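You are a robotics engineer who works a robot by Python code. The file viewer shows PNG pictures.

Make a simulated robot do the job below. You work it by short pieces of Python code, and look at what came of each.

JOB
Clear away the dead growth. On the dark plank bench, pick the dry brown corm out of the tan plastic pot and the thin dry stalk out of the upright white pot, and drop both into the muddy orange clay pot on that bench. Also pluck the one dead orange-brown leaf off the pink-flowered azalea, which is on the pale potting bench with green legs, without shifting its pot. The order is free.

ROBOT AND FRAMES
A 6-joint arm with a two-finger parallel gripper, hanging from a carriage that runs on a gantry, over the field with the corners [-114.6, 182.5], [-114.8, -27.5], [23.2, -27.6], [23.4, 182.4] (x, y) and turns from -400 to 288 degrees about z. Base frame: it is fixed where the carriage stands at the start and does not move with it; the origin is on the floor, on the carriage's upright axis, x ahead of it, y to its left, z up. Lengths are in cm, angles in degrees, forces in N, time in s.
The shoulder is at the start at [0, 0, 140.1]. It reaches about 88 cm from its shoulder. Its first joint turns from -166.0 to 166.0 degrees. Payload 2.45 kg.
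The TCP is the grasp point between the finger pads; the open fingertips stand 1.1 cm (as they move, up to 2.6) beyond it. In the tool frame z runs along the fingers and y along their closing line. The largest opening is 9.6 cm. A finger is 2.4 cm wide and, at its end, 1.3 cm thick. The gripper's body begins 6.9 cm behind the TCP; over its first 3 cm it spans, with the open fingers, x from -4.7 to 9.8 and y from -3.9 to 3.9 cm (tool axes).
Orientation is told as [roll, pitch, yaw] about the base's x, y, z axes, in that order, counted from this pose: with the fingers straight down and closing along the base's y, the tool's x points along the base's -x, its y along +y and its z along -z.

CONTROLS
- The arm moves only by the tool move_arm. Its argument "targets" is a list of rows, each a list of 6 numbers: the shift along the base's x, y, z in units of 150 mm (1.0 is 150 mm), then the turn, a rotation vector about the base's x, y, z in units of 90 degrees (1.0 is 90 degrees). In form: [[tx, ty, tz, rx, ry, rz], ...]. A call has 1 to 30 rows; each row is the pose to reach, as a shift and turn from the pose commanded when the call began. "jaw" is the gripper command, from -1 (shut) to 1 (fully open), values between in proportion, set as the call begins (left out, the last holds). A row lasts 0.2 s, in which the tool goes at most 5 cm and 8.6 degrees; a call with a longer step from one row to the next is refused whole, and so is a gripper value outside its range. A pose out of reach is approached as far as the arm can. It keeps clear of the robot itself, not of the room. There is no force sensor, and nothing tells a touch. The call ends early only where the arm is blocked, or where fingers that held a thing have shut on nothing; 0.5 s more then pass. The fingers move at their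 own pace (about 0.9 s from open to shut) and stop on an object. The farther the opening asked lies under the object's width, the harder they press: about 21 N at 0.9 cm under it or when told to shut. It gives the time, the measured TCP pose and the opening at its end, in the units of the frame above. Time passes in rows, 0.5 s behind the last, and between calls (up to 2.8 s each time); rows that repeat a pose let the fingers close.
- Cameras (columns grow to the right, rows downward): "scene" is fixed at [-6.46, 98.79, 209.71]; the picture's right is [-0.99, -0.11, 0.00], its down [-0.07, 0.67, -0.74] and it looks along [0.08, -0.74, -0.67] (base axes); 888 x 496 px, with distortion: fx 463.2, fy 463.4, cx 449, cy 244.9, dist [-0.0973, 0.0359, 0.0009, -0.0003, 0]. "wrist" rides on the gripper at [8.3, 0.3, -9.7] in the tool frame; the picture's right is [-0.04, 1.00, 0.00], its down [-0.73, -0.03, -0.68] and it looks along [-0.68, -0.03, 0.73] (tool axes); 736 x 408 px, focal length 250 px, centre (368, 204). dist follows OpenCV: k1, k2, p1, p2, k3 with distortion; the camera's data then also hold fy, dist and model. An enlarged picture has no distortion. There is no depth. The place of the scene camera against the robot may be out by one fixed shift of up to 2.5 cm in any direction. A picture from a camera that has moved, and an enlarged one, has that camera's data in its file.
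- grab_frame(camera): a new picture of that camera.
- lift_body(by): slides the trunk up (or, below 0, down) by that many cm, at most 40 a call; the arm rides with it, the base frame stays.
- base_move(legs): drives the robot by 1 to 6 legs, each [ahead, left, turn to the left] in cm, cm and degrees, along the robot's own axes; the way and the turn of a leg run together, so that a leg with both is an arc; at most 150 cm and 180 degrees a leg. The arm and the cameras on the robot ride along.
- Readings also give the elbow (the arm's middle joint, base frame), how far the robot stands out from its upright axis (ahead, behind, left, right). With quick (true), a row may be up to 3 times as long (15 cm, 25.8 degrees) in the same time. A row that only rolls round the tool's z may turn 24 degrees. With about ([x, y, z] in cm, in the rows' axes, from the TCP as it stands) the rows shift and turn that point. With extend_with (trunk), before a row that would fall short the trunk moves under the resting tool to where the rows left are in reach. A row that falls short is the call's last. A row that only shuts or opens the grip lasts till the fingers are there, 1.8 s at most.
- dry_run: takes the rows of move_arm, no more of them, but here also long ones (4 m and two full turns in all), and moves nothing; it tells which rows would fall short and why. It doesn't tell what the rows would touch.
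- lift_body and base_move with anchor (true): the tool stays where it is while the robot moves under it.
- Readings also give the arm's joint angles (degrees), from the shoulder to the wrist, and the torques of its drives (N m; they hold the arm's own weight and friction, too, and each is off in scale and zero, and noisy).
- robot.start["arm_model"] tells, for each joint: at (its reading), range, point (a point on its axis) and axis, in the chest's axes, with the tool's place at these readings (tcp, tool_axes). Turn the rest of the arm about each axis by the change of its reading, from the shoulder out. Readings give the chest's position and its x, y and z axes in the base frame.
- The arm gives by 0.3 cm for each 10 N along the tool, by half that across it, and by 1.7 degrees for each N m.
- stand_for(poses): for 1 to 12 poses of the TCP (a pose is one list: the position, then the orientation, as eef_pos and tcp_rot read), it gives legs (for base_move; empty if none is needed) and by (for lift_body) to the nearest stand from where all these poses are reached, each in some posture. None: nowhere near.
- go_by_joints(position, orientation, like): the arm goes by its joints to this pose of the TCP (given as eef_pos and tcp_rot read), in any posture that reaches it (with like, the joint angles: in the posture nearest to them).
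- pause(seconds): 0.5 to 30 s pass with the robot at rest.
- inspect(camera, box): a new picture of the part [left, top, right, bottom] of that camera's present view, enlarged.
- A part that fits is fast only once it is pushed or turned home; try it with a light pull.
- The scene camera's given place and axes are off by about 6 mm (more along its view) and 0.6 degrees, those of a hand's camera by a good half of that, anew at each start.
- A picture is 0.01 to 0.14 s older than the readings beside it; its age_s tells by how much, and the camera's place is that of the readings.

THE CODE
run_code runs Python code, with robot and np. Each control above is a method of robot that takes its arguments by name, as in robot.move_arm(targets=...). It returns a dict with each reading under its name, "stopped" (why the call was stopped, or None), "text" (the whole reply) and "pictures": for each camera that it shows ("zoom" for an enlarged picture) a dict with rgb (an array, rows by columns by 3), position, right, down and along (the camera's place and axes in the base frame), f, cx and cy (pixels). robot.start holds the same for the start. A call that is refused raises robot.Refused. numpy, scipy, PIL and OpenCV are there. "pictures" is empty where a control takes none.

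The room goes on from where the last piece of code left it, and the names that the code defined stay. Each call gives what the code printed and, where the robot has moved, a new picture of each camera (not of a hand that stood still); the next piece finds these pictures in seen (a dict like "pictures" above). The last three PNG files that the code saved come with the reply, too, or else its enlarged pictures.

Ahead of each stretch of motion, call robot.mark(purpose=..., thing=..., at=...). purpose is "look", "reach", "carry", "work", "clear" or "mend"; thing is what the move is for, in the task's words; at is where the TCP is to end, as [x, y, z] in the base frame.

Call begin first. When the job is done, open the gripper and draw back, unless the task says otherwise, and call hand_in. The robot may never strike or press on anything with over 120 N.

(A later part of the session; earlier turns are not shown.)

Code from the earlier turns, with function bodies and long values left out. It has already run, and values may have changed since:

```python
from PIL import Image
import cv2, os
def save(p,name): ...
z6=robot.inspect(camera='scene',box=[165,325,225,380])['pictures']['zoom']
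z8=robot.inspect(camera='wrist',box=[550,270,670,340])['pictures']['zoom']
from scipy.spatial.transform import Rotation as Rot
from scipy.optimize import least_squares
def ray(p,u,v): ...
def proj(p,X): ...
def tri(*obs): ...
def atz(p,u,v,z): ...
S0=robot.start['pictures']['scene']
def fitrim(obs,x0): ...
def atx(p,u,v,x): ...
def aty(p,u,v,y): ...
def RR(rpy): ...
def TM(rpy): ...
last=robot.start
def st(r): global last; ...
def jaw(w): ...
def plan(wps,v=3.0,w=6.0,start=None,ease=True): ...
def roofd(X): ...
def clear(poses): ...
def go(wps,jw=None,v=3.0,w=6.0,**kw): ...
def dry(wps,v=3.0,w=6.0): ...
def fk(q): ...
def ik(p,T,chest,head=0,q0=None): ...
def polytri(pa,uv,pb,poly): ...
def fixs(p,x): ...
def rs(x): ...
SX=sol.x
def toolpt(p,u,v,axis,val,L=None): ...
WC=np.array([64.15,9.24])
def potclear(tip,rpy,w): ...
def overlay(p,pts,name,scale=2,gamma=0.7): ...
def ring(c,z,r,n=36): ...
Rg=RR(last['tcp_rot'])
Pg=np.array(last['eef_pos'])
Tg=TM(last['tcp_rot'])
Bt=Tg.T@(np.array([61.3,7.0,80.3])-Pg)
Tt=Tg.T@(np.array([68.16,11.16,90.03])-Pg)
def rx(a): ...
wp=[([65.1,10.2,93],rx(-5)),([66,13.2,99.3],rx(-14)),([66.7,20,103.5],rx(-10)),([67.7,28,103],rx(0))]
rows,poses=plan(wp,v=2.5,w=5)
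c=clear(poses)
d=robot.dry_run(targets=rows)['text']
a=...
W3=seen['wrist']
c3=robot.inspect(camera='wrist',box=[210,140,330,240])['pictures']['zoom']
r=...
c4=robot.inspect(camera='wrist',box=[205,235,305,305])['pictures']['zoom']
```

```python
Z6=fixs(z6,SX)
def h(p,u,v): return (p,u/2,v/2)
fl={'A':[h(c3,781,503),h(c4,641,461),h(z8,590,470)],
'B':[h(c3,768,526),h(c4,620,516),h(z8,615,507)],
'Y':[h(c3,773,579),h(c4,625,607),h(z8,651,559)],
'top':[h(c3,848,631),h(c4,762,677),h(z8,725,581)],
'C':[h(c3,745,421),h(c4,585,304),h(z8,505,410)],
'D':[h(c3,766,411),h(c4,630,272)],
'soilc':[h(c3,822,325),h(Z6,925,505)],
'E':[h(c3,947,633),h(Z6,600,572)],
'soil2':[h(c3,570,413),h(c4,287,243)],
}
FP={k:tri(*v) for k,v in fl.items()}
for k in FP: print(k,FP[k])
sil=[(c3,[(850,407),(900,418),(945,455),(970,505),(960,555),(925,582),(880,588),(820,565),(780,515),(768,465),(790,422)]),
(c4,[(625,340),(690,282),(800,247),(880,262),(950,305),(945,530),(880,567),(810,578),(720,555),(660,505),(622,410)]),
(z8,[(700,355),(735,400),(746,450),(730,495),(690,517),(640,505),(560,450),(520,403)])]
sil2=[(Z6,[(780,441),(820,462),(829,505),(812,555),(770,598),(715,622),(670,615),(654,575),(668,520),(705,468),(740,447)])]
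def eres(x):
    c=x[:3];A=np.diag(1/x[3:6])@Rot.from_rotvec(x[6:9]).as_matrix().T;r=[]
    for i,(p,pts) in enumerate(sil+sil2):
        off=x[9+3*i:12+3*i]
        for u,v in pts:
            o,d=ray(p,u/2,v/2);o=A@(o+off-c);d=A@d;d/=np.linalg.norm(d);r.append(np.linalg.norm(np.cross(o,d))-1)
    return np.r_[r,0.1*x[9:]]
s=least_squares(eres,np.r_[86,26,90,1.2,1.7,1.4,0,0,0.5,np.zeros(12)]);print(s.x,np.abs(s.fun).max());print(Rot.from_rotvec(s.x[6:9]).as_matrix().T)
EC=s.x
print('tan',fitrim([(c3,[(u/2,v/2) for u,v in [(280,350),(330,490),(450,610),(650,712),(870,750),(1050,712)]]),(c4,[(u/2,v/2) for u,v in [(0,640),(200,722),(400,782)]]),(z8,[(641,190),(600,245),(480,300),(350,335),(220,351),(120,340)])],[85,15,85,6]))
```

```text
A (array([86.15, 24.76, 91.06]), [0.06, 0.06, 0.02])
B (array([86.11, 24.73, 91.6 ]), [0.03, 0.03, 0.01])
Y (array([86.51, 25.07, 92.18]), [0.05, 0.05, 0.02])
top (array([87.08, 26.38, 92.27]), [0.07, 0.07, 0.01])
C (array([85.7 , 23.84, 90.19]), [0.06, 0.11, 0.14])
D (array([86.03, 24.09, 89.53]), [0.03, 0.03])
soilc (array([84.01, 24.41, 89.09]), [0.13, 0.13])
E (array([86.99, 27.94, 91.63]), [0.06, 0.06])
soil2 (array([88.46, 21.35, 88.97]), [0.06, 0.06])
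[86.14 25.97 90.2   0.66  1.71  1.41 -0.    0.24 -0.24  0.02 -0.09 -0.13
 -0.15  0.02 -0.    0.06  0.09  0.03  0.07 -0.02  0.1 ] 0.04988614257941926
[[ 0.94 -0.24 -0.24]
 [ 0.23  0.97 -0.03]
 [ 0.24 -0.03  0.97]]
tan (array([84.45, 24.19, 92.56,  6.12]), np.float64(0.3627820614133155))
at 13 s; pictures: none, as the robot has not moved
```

```python
q,e,pts=ik([72,19,99],TM([0,0,75]),np.array(last['chest position']));print(q,e)
for ch in ([23,17.5,130],[23,17.5,127],[23,17.5,124],[23,10.5,122]):
    print(ch)
    for p,r_ in [([85,26,99],[0,0,75]),([86.3,25.7,92.4],[0,0,75]),([86.5,25.7,91.8],[0,0,75]),([85,26,100],[0,0,75])]:
        q,e,pts=ik(p,TM(r_),np.array(ch,float));print(p,r_,q.round(0),round(e,2),pts[3])
dry([([68,27,97.5],[-1,-3,45]),([71.5,20,99],[0,0,75])])
```

```text
[ -7.67  58.35   0.    32.11   0.01 -90.23 -67.33] 0.11050164209740773
[23, 17.5, 130]
[85, 26, 99] [0, 0, 75] [  -8.   60.    0.   47.    0. -108.  -67.] 0.0 [ 55.19  21.91 115.5 ]
[86.3, 25.7, 92.4] [0, 0, 75] [ -7.  62.   0.  31.   0. -93. -68.] 0.21 [ 55.69  21.73 116.61]
[86.5, 25.7, 91.8] [0, 0, 75] [ -7.  62.   0.  29.   0. -91. -68.] 0.32 [ 55.8   21.74 116.88]
[85, 26, 100] [0, 0, 75] [  -8.   61.    0.   48.    0. -109.  -67.] 0.0 [ 55.33  21.93 115.81]
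[23, 17.5, 127]
[85, 26, 99] [0, 0, 75] [  -8.   62.    0.   49.    0. -111.  -67.] 0.0 [ 55.63  21.97 113.52]
[86.3, 25.7, 92.4] [0, 0, 75] [ -7.  63.   0.  35.   0. -98. -68.] 0.08 [ 55.83  21.75 113.95]
[86.5, 25.7, 91.8] [0, 0, 75] [ -7.  63.   0.  33.   0. -96. -68.] 0.14 [ 55.94  21.75 114.23]
[85, 26, 100] [0, 0, 75] [  -8.   63.    0.   50.    0. -112.  -67.] 0.0 [ 55.79  22.   113.93]
[23, 17.5, 124]
[85, 26, 99] [0, 0, 75] [  -8.   64.    0.   50.    0. -115.  -67.] 0.01 [ 56.13  22.04 111.83]
[86.3, 25.7, 92.4] [0, 0, 75] [  -7.   64.    0.   39.    0. -102.  -68.] 0.02 [ 56.05  21.78 111.54]
[86.5, 25.7, 91.8] [0, 0, 75] [  -7.   64.    0.   37.    0. -101.  -68.] 0.05 [ 56.14  21.78 111.77]
[85, 26, 100] [0, 0, 75] [  -8.   65.    0.   49.    0. -115.  -67.] 0.21 [ 56.39  22.08 112.6 ]
[23, 10.5, 122]
[85, 26, 99] [0, 0, 75] [ -14.   69.    0.   43.    0. -112.  -61.] 0.0 [ 56.39  18.85 112.95]
[86.3, 25.7, 92.4] [0, 0, 75] [ -14.   69.    0.   32.    0. -100.  -61.] 0.18 [ 56.34  18.51 112.48]
[86.5, 25.7, 91.8] [0, 0, 75] [-13.  69.   0.  31.   0. -99. -62.] 0.26 [ 56.38  18.5  112.63]
[85, 26, 100] [0, 0, 75] [ -14.   70.    0.   43.    0. -113.  -61.] 0.0 [ 56.52  18.88 113.49]
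9 rows; roof [[19.84 18.41 17.27 16.41 15.4  14.3  13.2  12.23 11.5 ]
 [28.15 26.73 25.59 24.71 23.66 22.51 21.37 20.36 19.6 ]]
every row is in reach
at 13 s; pictures: scene, wrist
```

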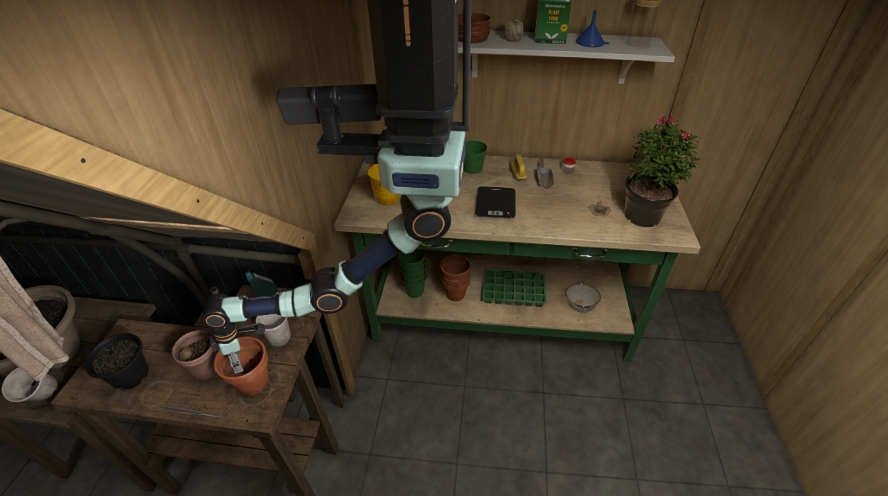

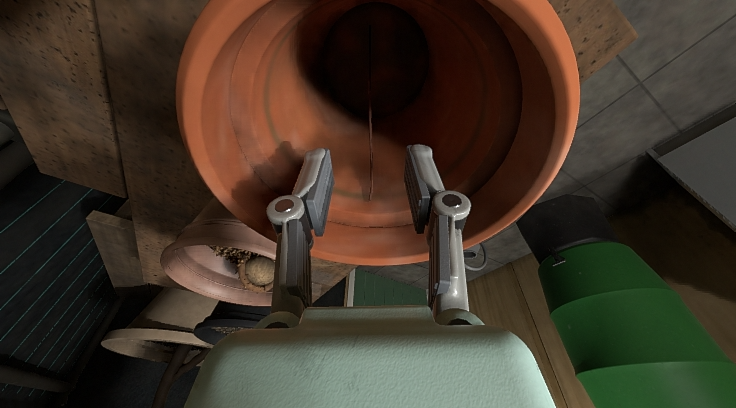

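```python
m=robot.inspect(camera='scene',box=[260,70,400,170])['pictures']['zoom'];overlay(m,[],'z1.png',1)
Image.fromarray(np.hstack([cv2.resize(S0['rgb'][55:140,325:440],None,fx=6,fy=6),cv2.resize(seen['scene']['rgb'][75:160,265:380],None,fx=6,fy=6)])).save('z2.png')
A=fixs(S0,SX);B=fixs(S0,SX+np.r_[-9.8,-10.6,0,0,0,0])
print(tri((A,336,75),(B,277,94)),tri((A,342,105),(B,286,124)),tri((A,373,130),(B,318,152)))
```

```text
(array([ 31.25,  -0.33, 169.49]), [0.06, 0.06]) (array([ 31.25,  -1.07, 161.96]), [0.06, 0.06]) (array([ 22.9 ,   3.81, 158.17]), [0.05, 0.05])
at 13 s; pictures: z1.png, z2.png
```

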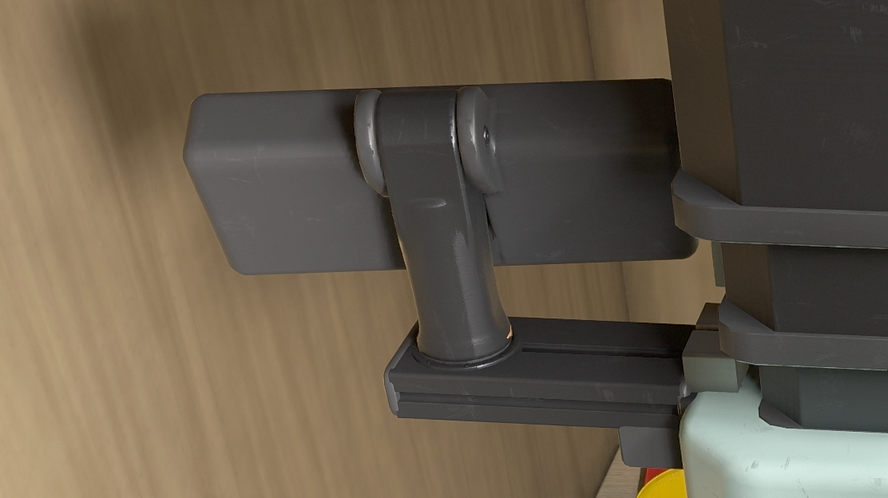

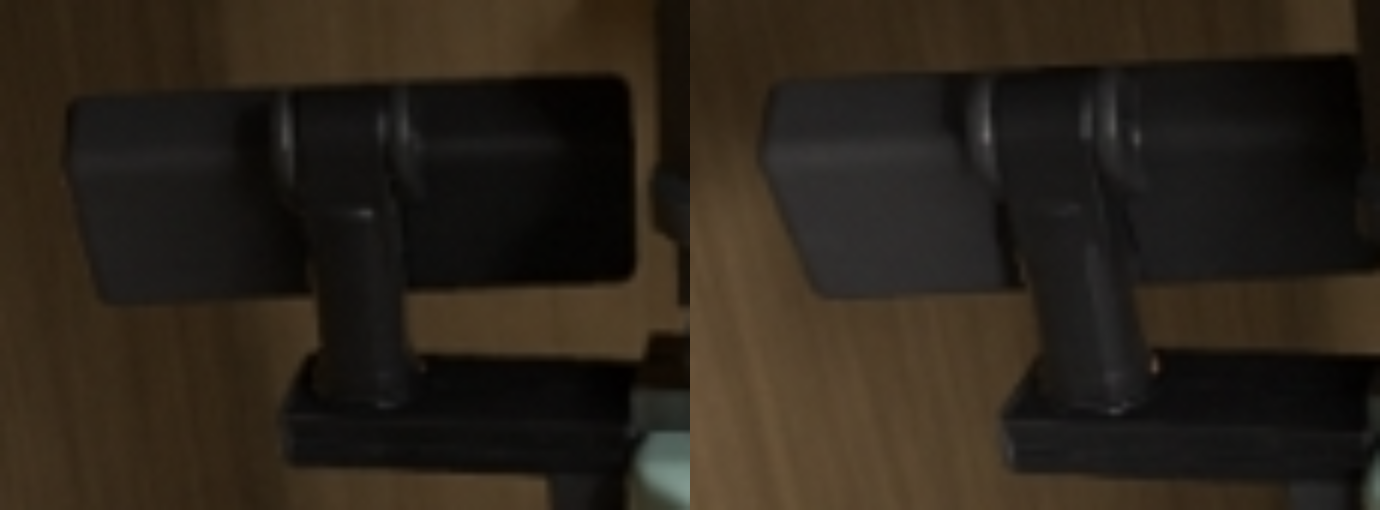

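```python
robot.mark(purpose='reach',thing='dry brown corm in the tan pot',at=[86.3,25.7,92.3])
r=go([([68,27,97.7],[-1,-3,45]),([71.8,19.5,99],[0,0,75])],jw=2.8)
if not r['stopped']:
    r=st(robot.base_move(legs=[[13.0,6.3,0]]))
if not r['stopped']:
    r=st(robot.lift_body(by=-14,anchor=True))
c5=robot.inspect(camera='wrist',box=[270,20,490,200])['pictures']['zoom'];overlay(c5,[FP[k][0] for k in FP]+ring([84.45,24.19],92.56,6.12),'z1.png',2)
```

```text
t 15.3 stopped None pos [71.99, 19.64, 98.91] rot [0.1, 0.0, 75.1] w 2.8 
 q [-8.3, 59.5, 0.0, 29.7, 0.0, -89.2, -67.0] tau [-1.42, 22.01, 0.78, 7.45, -0.03, -0.05, 0.46] base [9.98, 10.5, -0.1] chest [9.93, 10.64, 140.06] elbow [41.92, 15.06, 125.3]
t 16.8 stopped None pos [84.8, 25.95, 98.92] rot [0.1, 0.0, 75.1] w 2.8 
 q [-8.4, 59.4, 0.0, 29.8, 0.0, -89.3, -66.8] tau [-1.52, 21.59, 0.78, 7.92, 0.05, -0.09, 0.39] base [22.82, 16.88, -0.2] chest [22.76, 16.73, 140.17] elbow [54.7, 21.34, 125.17]
t 19.6 stopped None pos [84.94, 26.02, 99.03] rot [0.0, 0.0, 75.1] w 2.8 
 q [-8.4, 62.8, 0.0, 49.4, 0.0, -112.3, -66.8] tau [-1.56, 22.33, 0.84, 7.13, 0.03, -0.05, 0.41] base [22.86, 16.91, -0.2] chest [22.94, 16.79, 125.95] elbow [56.0, 21.62, 113.05]
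at 20 s; pictures: scene, wrist, z1.png
```

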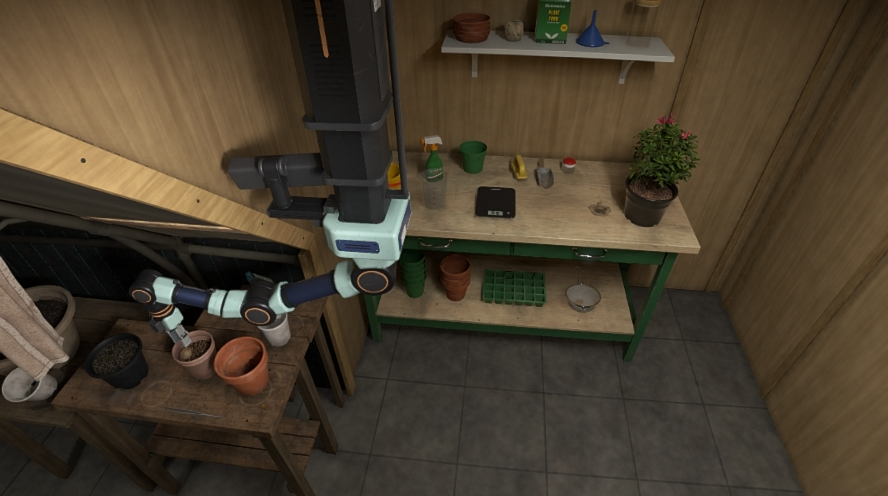

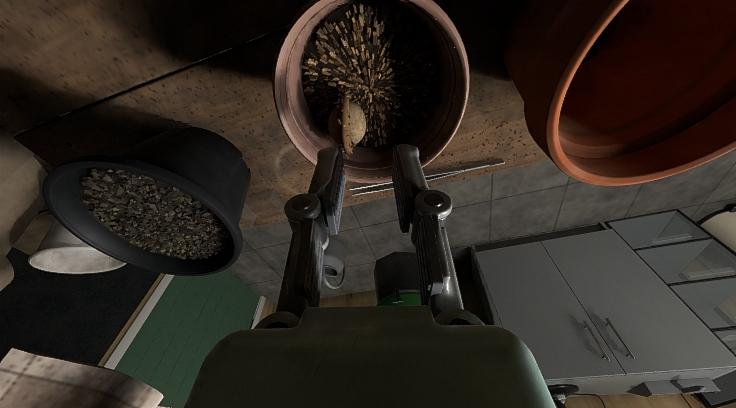

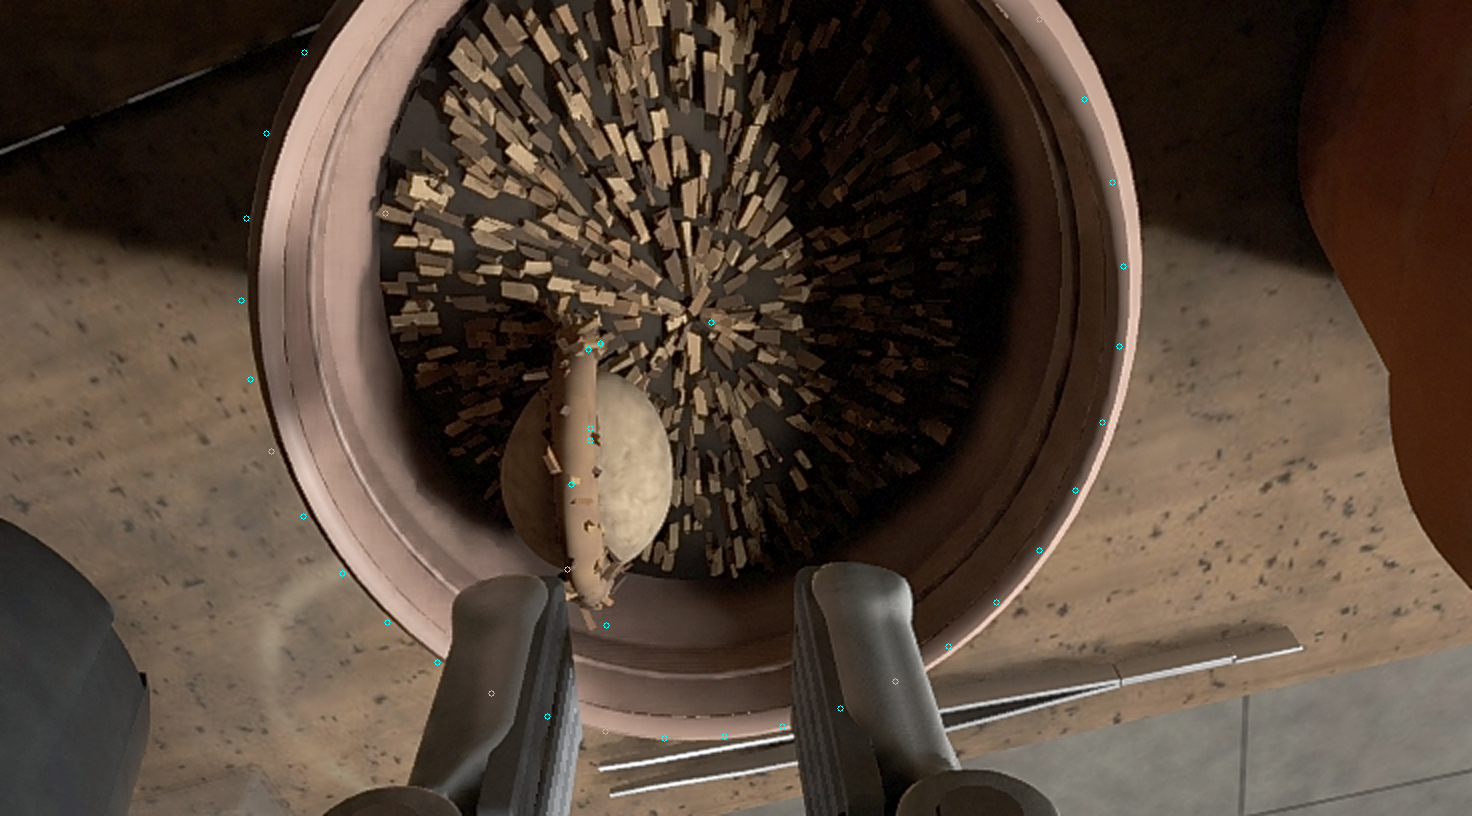

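```python
sil2=[(Z6,sil2[0][1]),(c5,[(600,372),(640,392),(665,430),(673,475),(663,525),(635,558),(545,562),(515,530),(501,480),(510,435),(545,388)])]
s=least_squares(eres,np.r_[86.5,26,90,1.45,1.7,1.2,0,0,-0.25,np.zeros(15)]);print(s.x,np.abs(s.fun).max());print(Rot.from_rotvec(s.x[6:9]).as_matrix().T)
EC=s.x
H=lambda L:[(u/2,v/2) for u,v in L]
print('tan',fitrim([(c5,H([(247,280),(262,420),(320,550),(430,665),(700,740),(980,630),(1090,490),(1140,300),(1125,160),(1065,20),(270,120)])),(c3,H([(280,350),(330,490),(450,610),(650,712),(870,750),(1050,712)]))],[85,15,85,6]))
print('soilc',tri(h(c5,690,318),h(c3,822,325)),'soil2',tri(h(c5,385,213),h(c3,570,413)))
print('Y',tri(h(c5,573,478),h(c3,773,579)),'A',tri(h(c5,596,438),h(c3,781,503)))
def circ(p,pts,z):
    X=np.array([atz(p,u,v,z)[:2] for u,v in pts]);s=least_squares(lambda q:np.hypot(*(X-q[:2]).T)-q[2],[84,24,5]);return s.x,np.abs(s.fun).max()
print('outer',circ(c5,H([(247,280),(262,420),(320,550),(430,665),(700,740),(980,630),(1090,490),(1140,300),(1125,160),(1065,20),(270,120)]),92.5))
print('step',circ(c5,H([(310,280),(335,440),(420,575),(700,678),(950,565),(1040,410),(1063,270),(1035,110),(340,120)]),91.0))
print('soil',circ(c5,H([(380,250),(400,400),(440,490),(700,578),(900,510),(1000,360),(1022,230),(410,90)]),89))
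print('corm in c5',atz(c5,587/2,472/2,EC[2]))
```

```text
[85.67 25.76 90.97  1.16  1.79  1.46 -0.75 -0.21 -0.56  0.59 -0.21 -0.23
  0.34 -0.08  0.35 -0.28  0.04  0.77 -0.08 -0.5   0.43 -0.57  0.75 -1.32] 0.13223416333871296
[[ 0.83 -0.41  0.37]
 [ 0.55  0.59 -0.59]
 [ 0.02  0.69  0.72]]
tan (array([84.37, 24.29, 92.45,  6.25]), np.float64(0.0967787335556265))
soilc (array([84.36, 24.34, 88.9 ]), [0.04, 0.04]) soil2 (array([88.49, 21.38, 88.94]), [0.03, 0.03])
Y (array([86.48, 25.05, 92.18]), [0.07, 0.07]) A (array([86.09, 24.86, 91.13]), [0.05, 0.05])
outer (array([84.36, 24.24,  6.25]), np.float64(0.09752889822952593))
step (array([84.47, 24.37,  5.73]), np.float64(0.10472572464589192))
soil (array([84.26, 24.17,  5.28]), np.float64(0.3483430567958461))
corm in c5 [86.48 25.46 90.97]
at 20 s; pictures: none, as the robot has not moved
```

```python
sil=[(c3,[(790,422),(850,407),(900,418),(945,455),(970,505),(960,555)]),
(c4,[(690,282),(800,247),(880,262),(950,305),(945,530),(880,567),(810,578)]),
(z8,[(700,355),(735,400),(746,450),(730,495),(690,517)])]
sil2=[(Z6,[(820,462),(829,505),(812,555),(770,598),(715,622)]),sil2[1]]
def eres2(x):
    r=eres(x);r[-15:]*=2;return r
s=least_squares(eres2,np.r_[86.5,26,90,1.45,1.7,1.2,0,0,-0.25,np.zeros(15)]);print(s.x,np.abs(s.fun).max());print(Rot.from_rotvec(s.x[6:9]).as_matrix().T)
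EC=s.x;Cc=EC[:3];EM=Rot.from_rotvec(EC[6:9]).as_matrix()@np.diag(EC[3:6])
TC=np.array([84.36,24.28])
for yaw in (35,45,55,65,75):
    T=TM([0,0,yaw]);hw=np.linalg.norm(EM.T@T[:,1])
    for inn in (0,0.35):
        c=Cc+T[:,0]*inn
        print(yaw,inn,round(2*hw,2),[round(float(np.hypot(*((c+T@[-1.1,sy*(hw+0.35+1.3),0])[:2]-TC))),2) for sy in(-1,1)],c)
```

```text
[86.63 25.95 90.06  1.48  1.79  1.41 -0.19 -0.19 -0.45  0.   -0.06 -0.02
 -0.04  0.01 -0.02 -0.02  0.02 -0.02  0.12  0.04  0.07 -0.06 -0.   -0.02] 0.024362295287781027
[[ 0.88 -0.41  0.23]
 [ 0.45  0.88 -0.14]
 [-0.14  0.23  0.96]]
35 0 3.1 [5.02, 5.1] [86.63 25.95 90.06]
35 0.35 3.1 [4.75, 4.84] [86.35 25.75 90.06]
45 0 3.01 [5.29, 4.75] [86.63 25.95 90.06]
45 0.35 3.01 [5.04, 4.47] [86.39 25.71 90.06]
55 0 2.96 [5.53, 4.38] [86.63 25.95 90.06]
55 0.35 2.96 [5.29, 4.09] [86.43 25.67 90.06]
65 0 2.95 [5.73, 3.99] [86.63 25.95 90.06]
65 0.35 2.95 [5.52, 3.68] [86.49 25.64 90.06]
75 0 2.98 [5.91, 3.58] [86.63 25.95 90.06]
75 0.35 2.98 [5.73, 3.26] [86.54 25.62 90.06]
at 20 s; pictures: none, as the robot has not moved
```

```python
wp=[([86.35,25.72,95.3],[0,0,42]),([86.38,25.72,91.9],[0,0,42])]
rows,poses=plan(wp,v=1.5,w=7);d=robot.dry_run(targets=rows)['text'];print(len(rows),d)
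if 'every row' in d:
    robot.mark(purpose='reach',thing='dry brown corm in the tan pot',at=[86.38,25.72,91.9])
    r=st(robot.move_arm(targets=rows,jaw=jaw(3.8)))
    c6=robot.inspect(camera='wrist',box=[250,80,490,260])['pictures']['zoom'];overlay(c6,[Cc]+ring(TC,92.5,6.25),'z1.png',2)
```

```text
9 every row is in reach
t 21.6 stopped None pos [86.58, 25.63, 92.38] rot [0.2, 0.2, 42.2] w 4.09 
 q [-7.9, 65.2, 0.0, 31.6, 0.1, -97.0, -34.3] tau [-0.84, 16.34, 0.8, 4.73, -0.02, 0.39, 0.38] base [22.86, 16.91, -0.2] chest [22.98, 16.8, 125.99] elbow [56.3, 21.7, 114.5]
at 22 s; pictures: scene, wrist, z1.png
```

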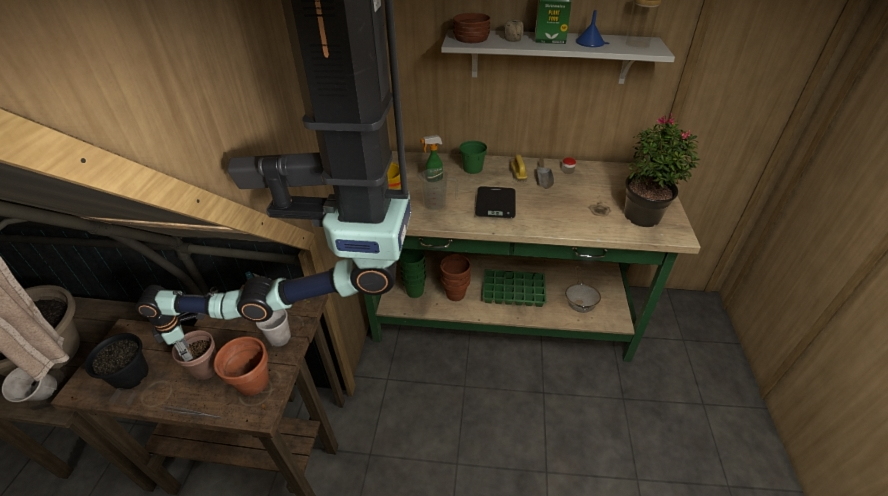

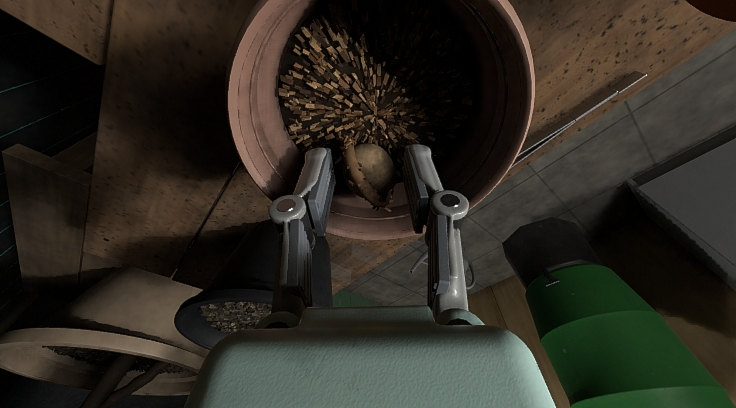

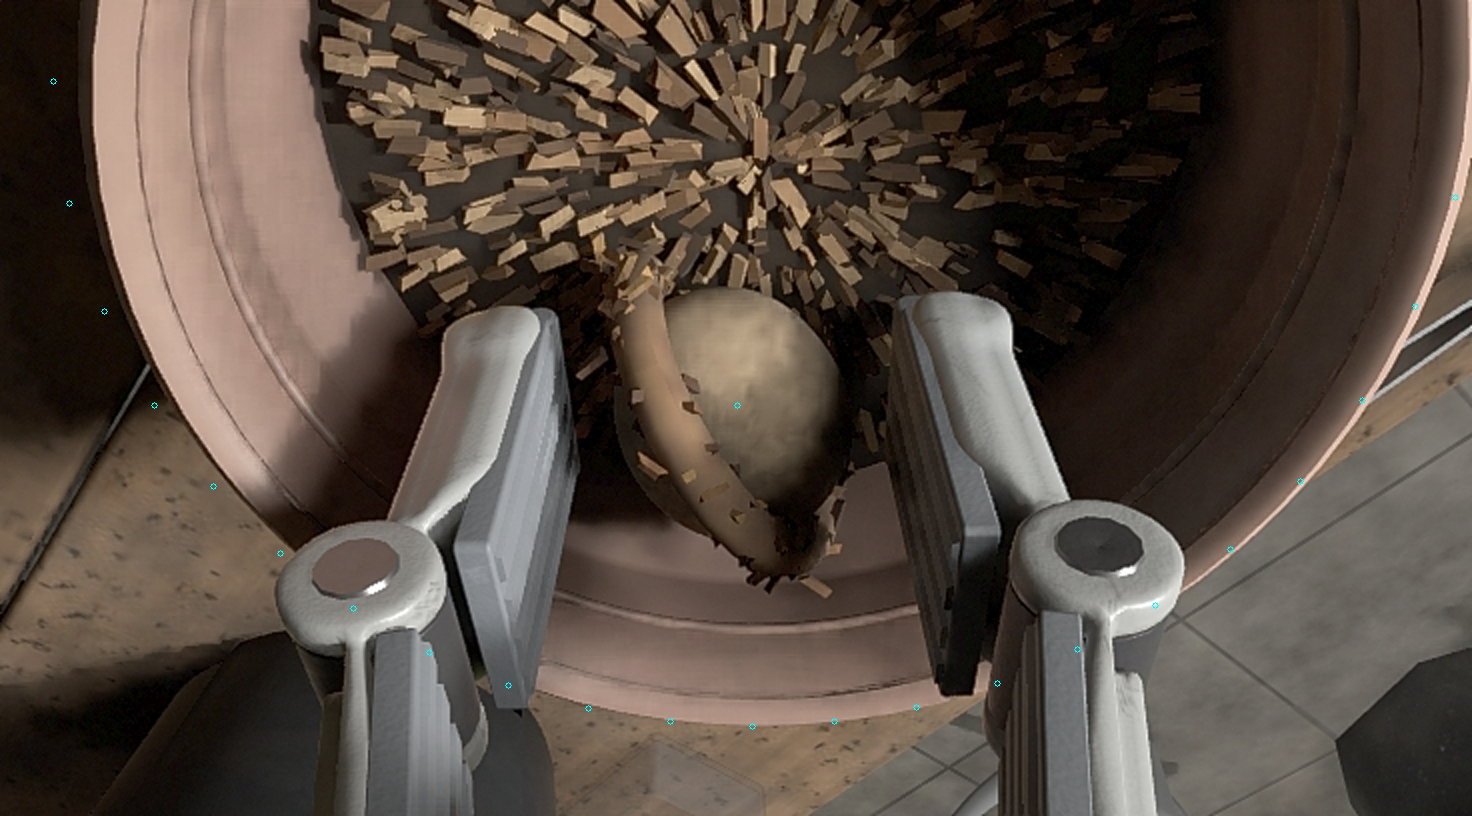

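```python
r=st(robot.move_arm(targets=[[-0.2/15,0,0.25/15,0,0,0],[-0.25/15,0,0.2/15,0,0,0],[-0.25/15,0,0.1/15,0,0,0]],jaw=jaw(3.3)))
if r['joint torques'][1]>19:
    r=st(robot.move_arm(targets=[[0]*6],jaw=jaw(1.9)))
c7=robot.inspect(camera='wrist',box=[250,80,490,260])['pictures']['zoom'];overlay(c7,[Cc]+ring(TC,92.5,6.25),'z1.png',2)
```

```text
t 22.5 stopped None pos [86.43, 25.57, 92.48] rot [0.0, -0.3, 42.1] w 4.03 
 q [-7.9, 63.4, 0.0, 35.4, 0.2, -98.6, -34.3] tau [-1.58, 16.77, 0.77, 4.26, 0.08, -0.73, 0.42] base [22.87, 16.9, -0.2] chest [22.76, 16.76, 126.1] elbow [55.87, 21.44, 113.36]
at 23 s; pictures: scene, wrist, z1.png
```

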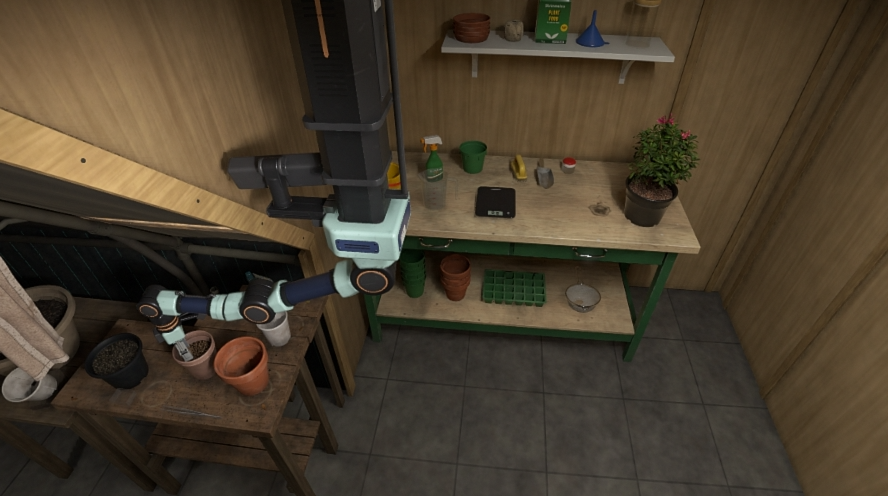

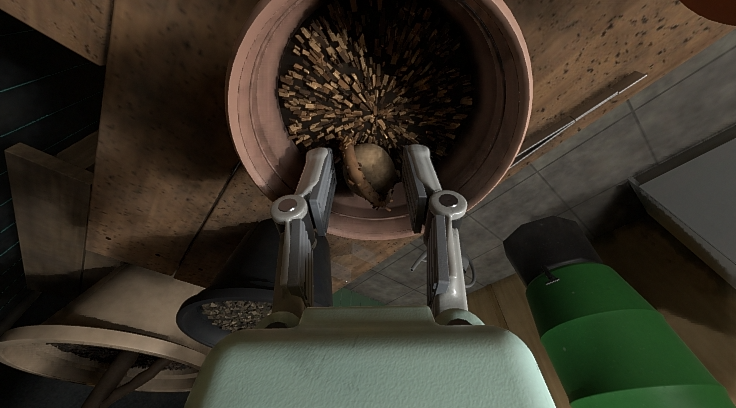

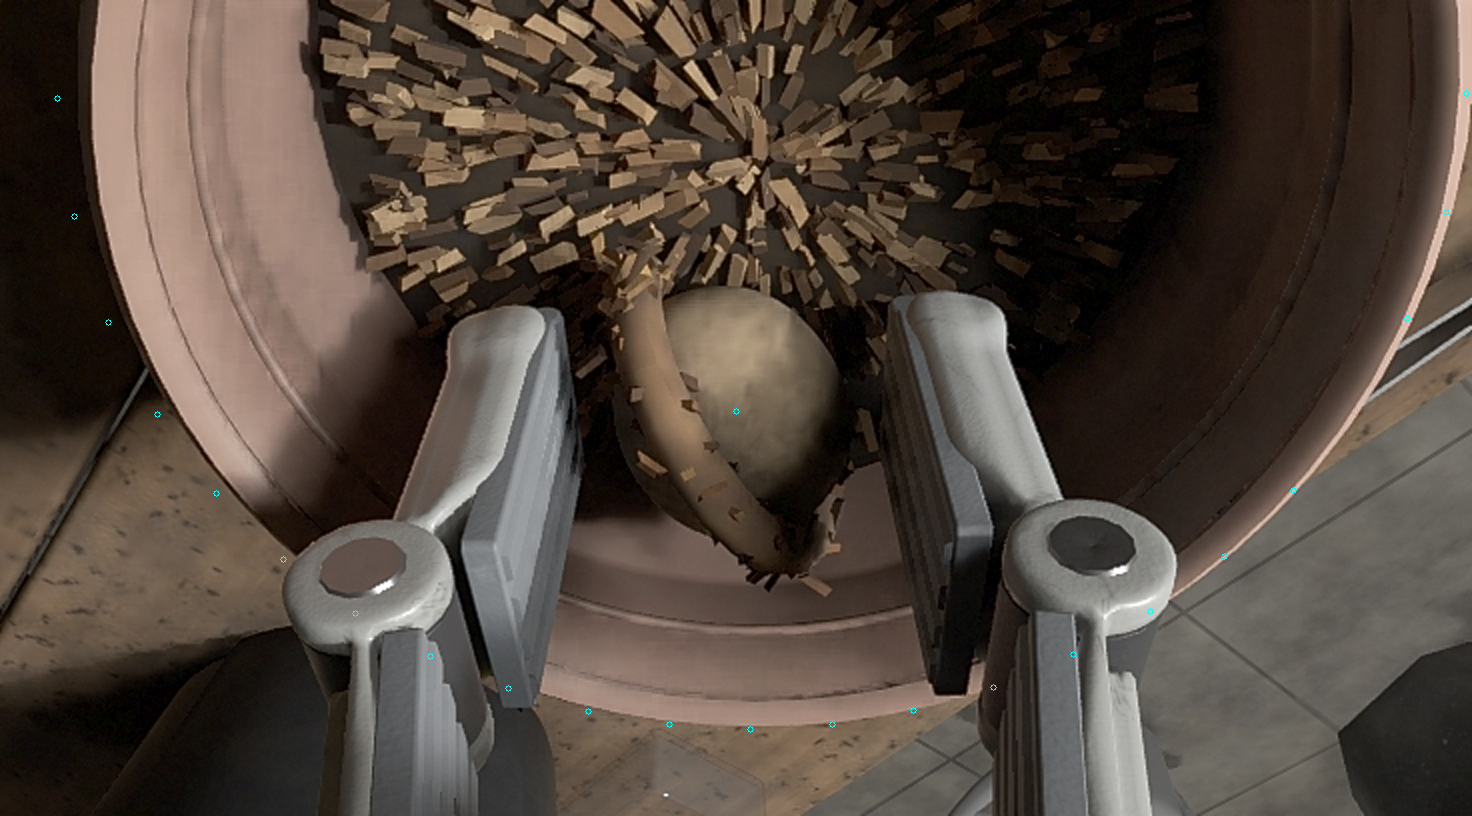

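```python
r=st(robot.move_arm(targets=[[0,0,0.5/15,0,0,0]]*3,jaw=jaw(1.9)))
c7=robot.inspect(camera='wrist',box=[250,80,490,260])['pictures']['zoom'];overlay(c7,[Cc]+ring(TC,92.5,6.25),'z1.png',2)
```

```text
t 23.7 stopped None pos [86.27, 25.69, 92.57] rot [-0.1, -0.3, 42.1] w 3.76 
 q [-7.8, 63.2, 0.0, 36.5, 0.2, -99.4, -34.2] tau [-1.55, 19.31, 0.76, 5.56, 0.08, -0.6, 0.38] base [22.86, 16.91, -0.2] chest [22.73, 16.76, 126.1] elbow [55.77, 21.58, 113.37]
at 24 s; pictures: scene, wrist, z1.png
```

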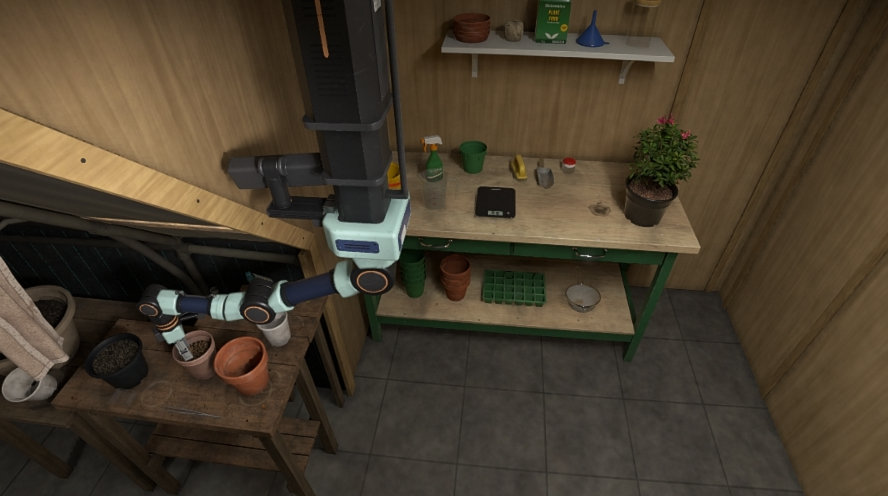

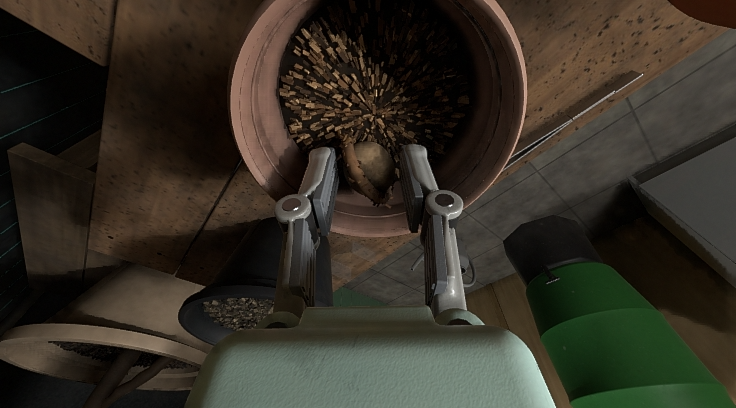

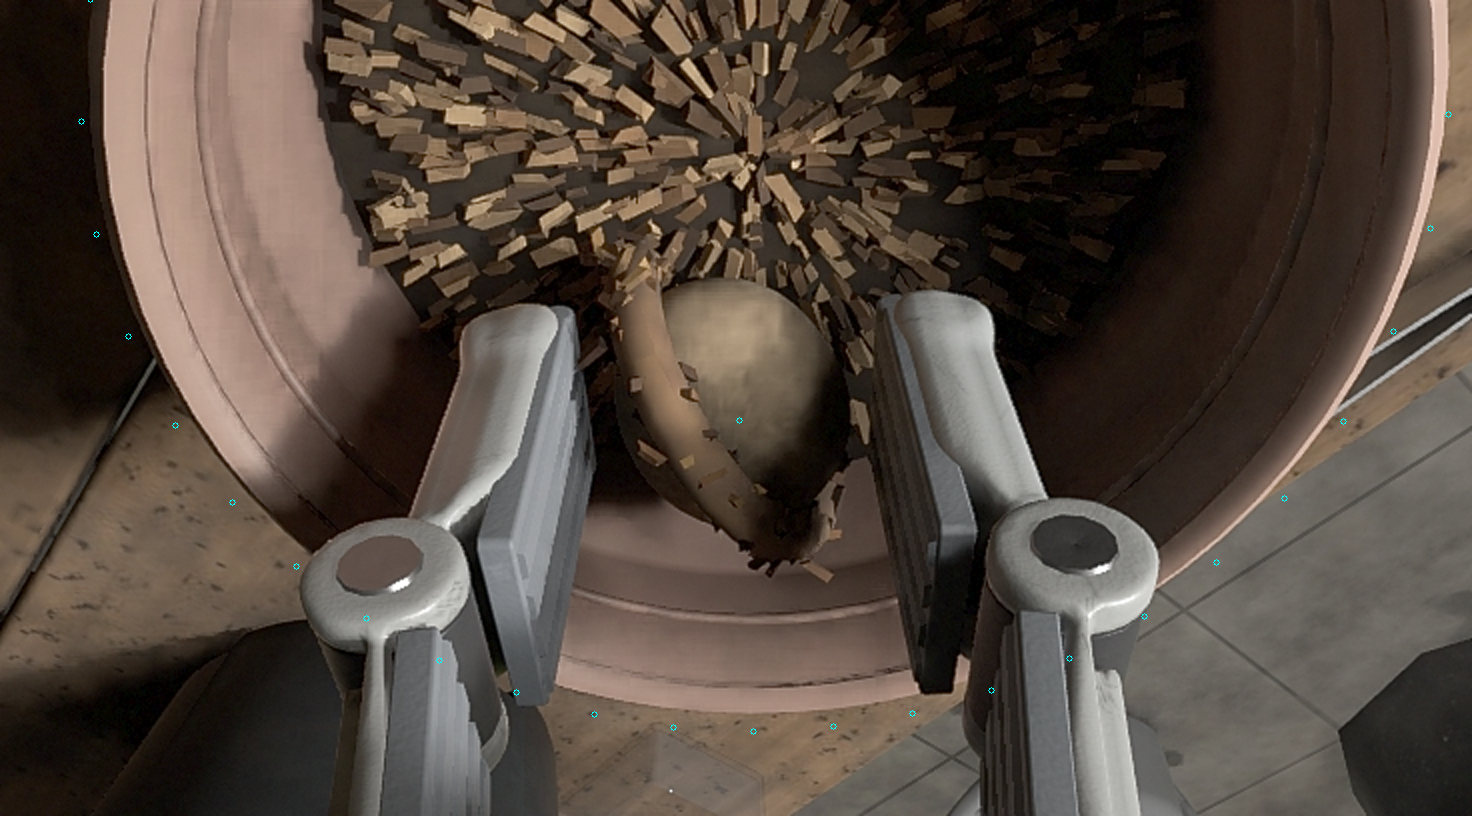

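```python
g=robot.grab_frame(camera='wrist');print(g['text']);print(c6['position'],c7['position'],g['pictures']['wrist']['position'],c6['f'],c7['f'])
a=robot.inspect(camera='scene',box=[165,325,225,380])['pictures']['zoom'];overlay(a,[],'z1.png',2)
```

```text
taken
[ 80.32  20.44 102.09] [ 79.95  20.18 102.23] [ 79.95  20.18 102.23] 567.5 567.5
at 24 s; pictures: z1.png
```

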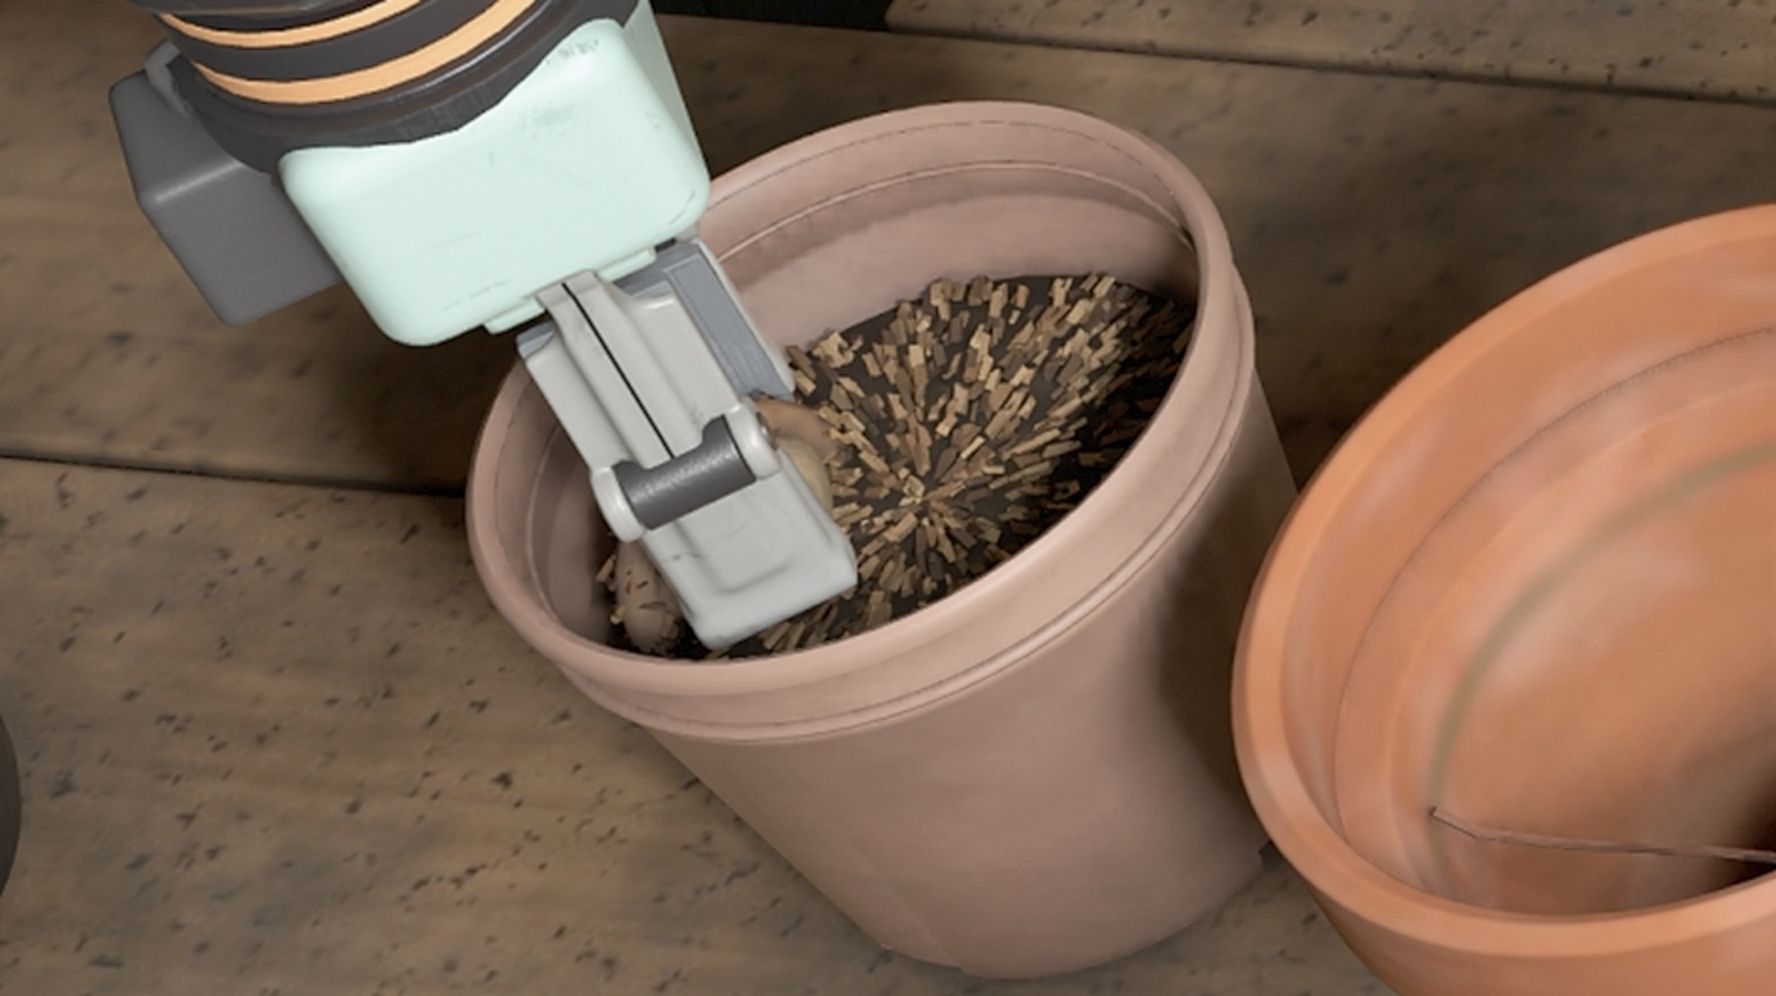

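```python
robot.mark(purpose='carry',thing='dry brown corm to the orange clay pot',at=[66.3,27,94])
r=st(robot.move_arm(targets=[[0,0,z/15,0,0,0] for z in (0.15,0.45,0.9,1.5,2.2)]))
c8=robot.inspect(camera='wrist',box=[250,80,490,260])['pictures']['zoom'];overlay(c8,[Cc]+ring(TC,92.5,6.25),'z1.png',2)
a=robot.inspect(camera='scene',box=[165,325,225,380])['pictures']['zoom'];overlay(a,[],'z2.png',1)
```

```text
t 25.2 stopped stopped in row 5: the held thing left the tool; the commanded pose is now the measured one pos [86.13, 25.6, 94.69] rot [0.3, -0.2, 41.9] w 1.83 
 q [-7.8, 63.9, 0.0, 38.7, 0.3, -102.8, -34.0] tau [-1.39, 23.28, 0.78, 7.47, 0.04, -0.03, 0.38] base [22.86, 16.91, -0.2] chest [22.94, 16.74, 125.98] elbow [55.77, 21.33, 113.66]
at 25 s; pictures: scene, wrist, z1.png, z2.png
```

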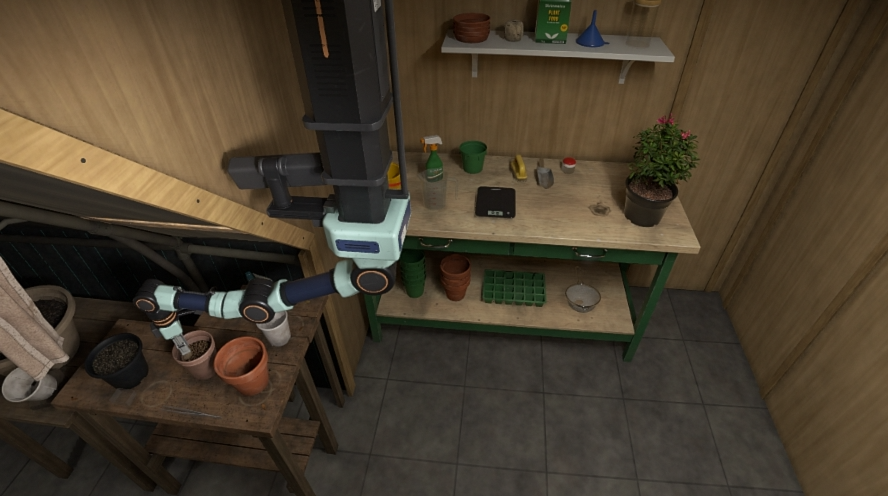

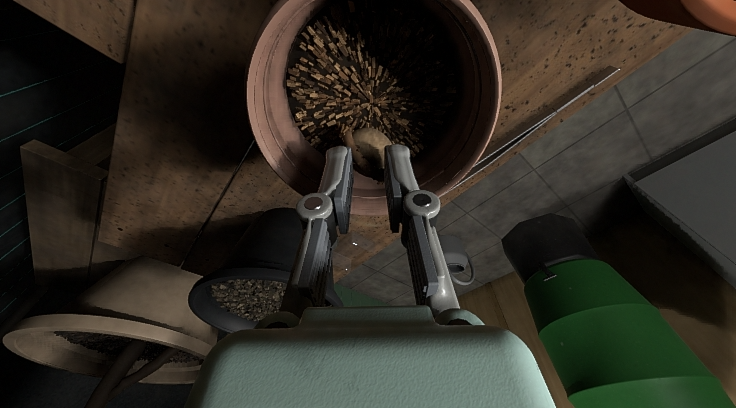

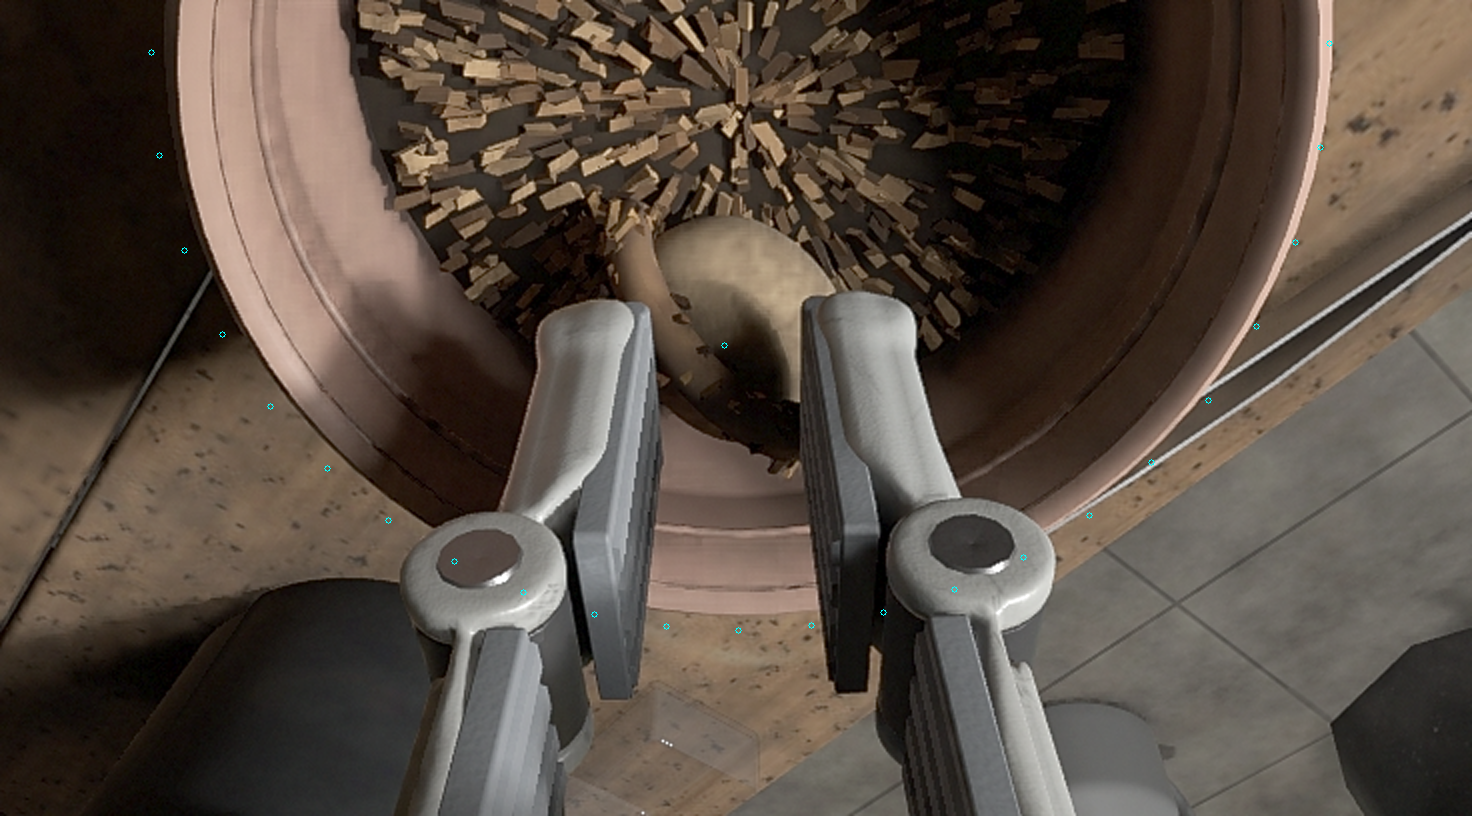

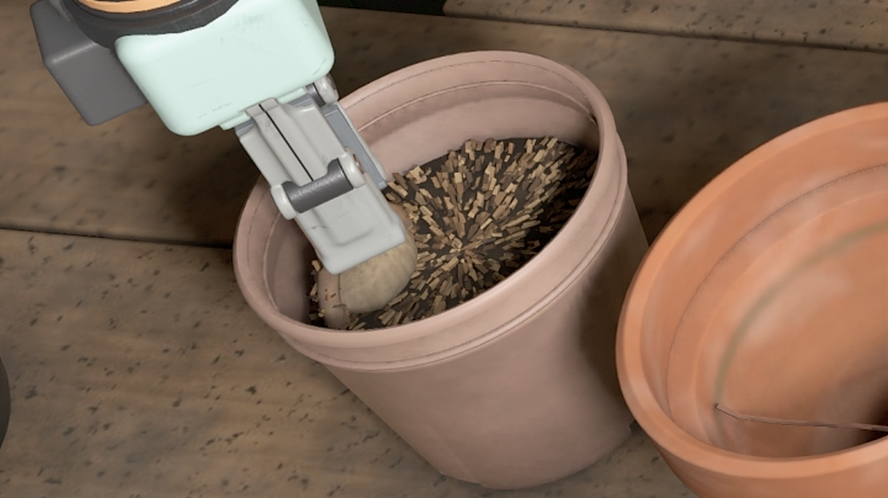

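```python
c9=robot.inspect(camera='wrist',box=[320,110,420,190])['pictures']['zoom']
old=[FP[k][0] for k in ('A','B','Y','top','C','D','E','soil2')]+[[84.36,24.34,88.9]]
overlay(c9,old,'z1.png',2,0.5)
a2=robot.inspect(camera='scene',box=[172,340,200,365])['pictures']['zoom'];overlay(fixs(a2,SX),old,'z2.png',1,0.6)
im=c5['rgb'][130:340,200:400];im=cv2.resize((255*(im/255.)**0.5).astype('uint8'),None,fx=4,fy=4,interpolation=cv2.INTER_CUBIC)
im2=c7['rgb'][100:310,270:470];im2=cv2.resize((255*(im2/255.)**0.5).astype('uint8'),None,fx=4,fy=4,interpolation=cv2.INTER_CUBIC)
Image.fromarray(np.hstack([im,im2])).save('z3.png')
```

```text
at 25 s; pictures: z1.png, z2.png, z3.png
```

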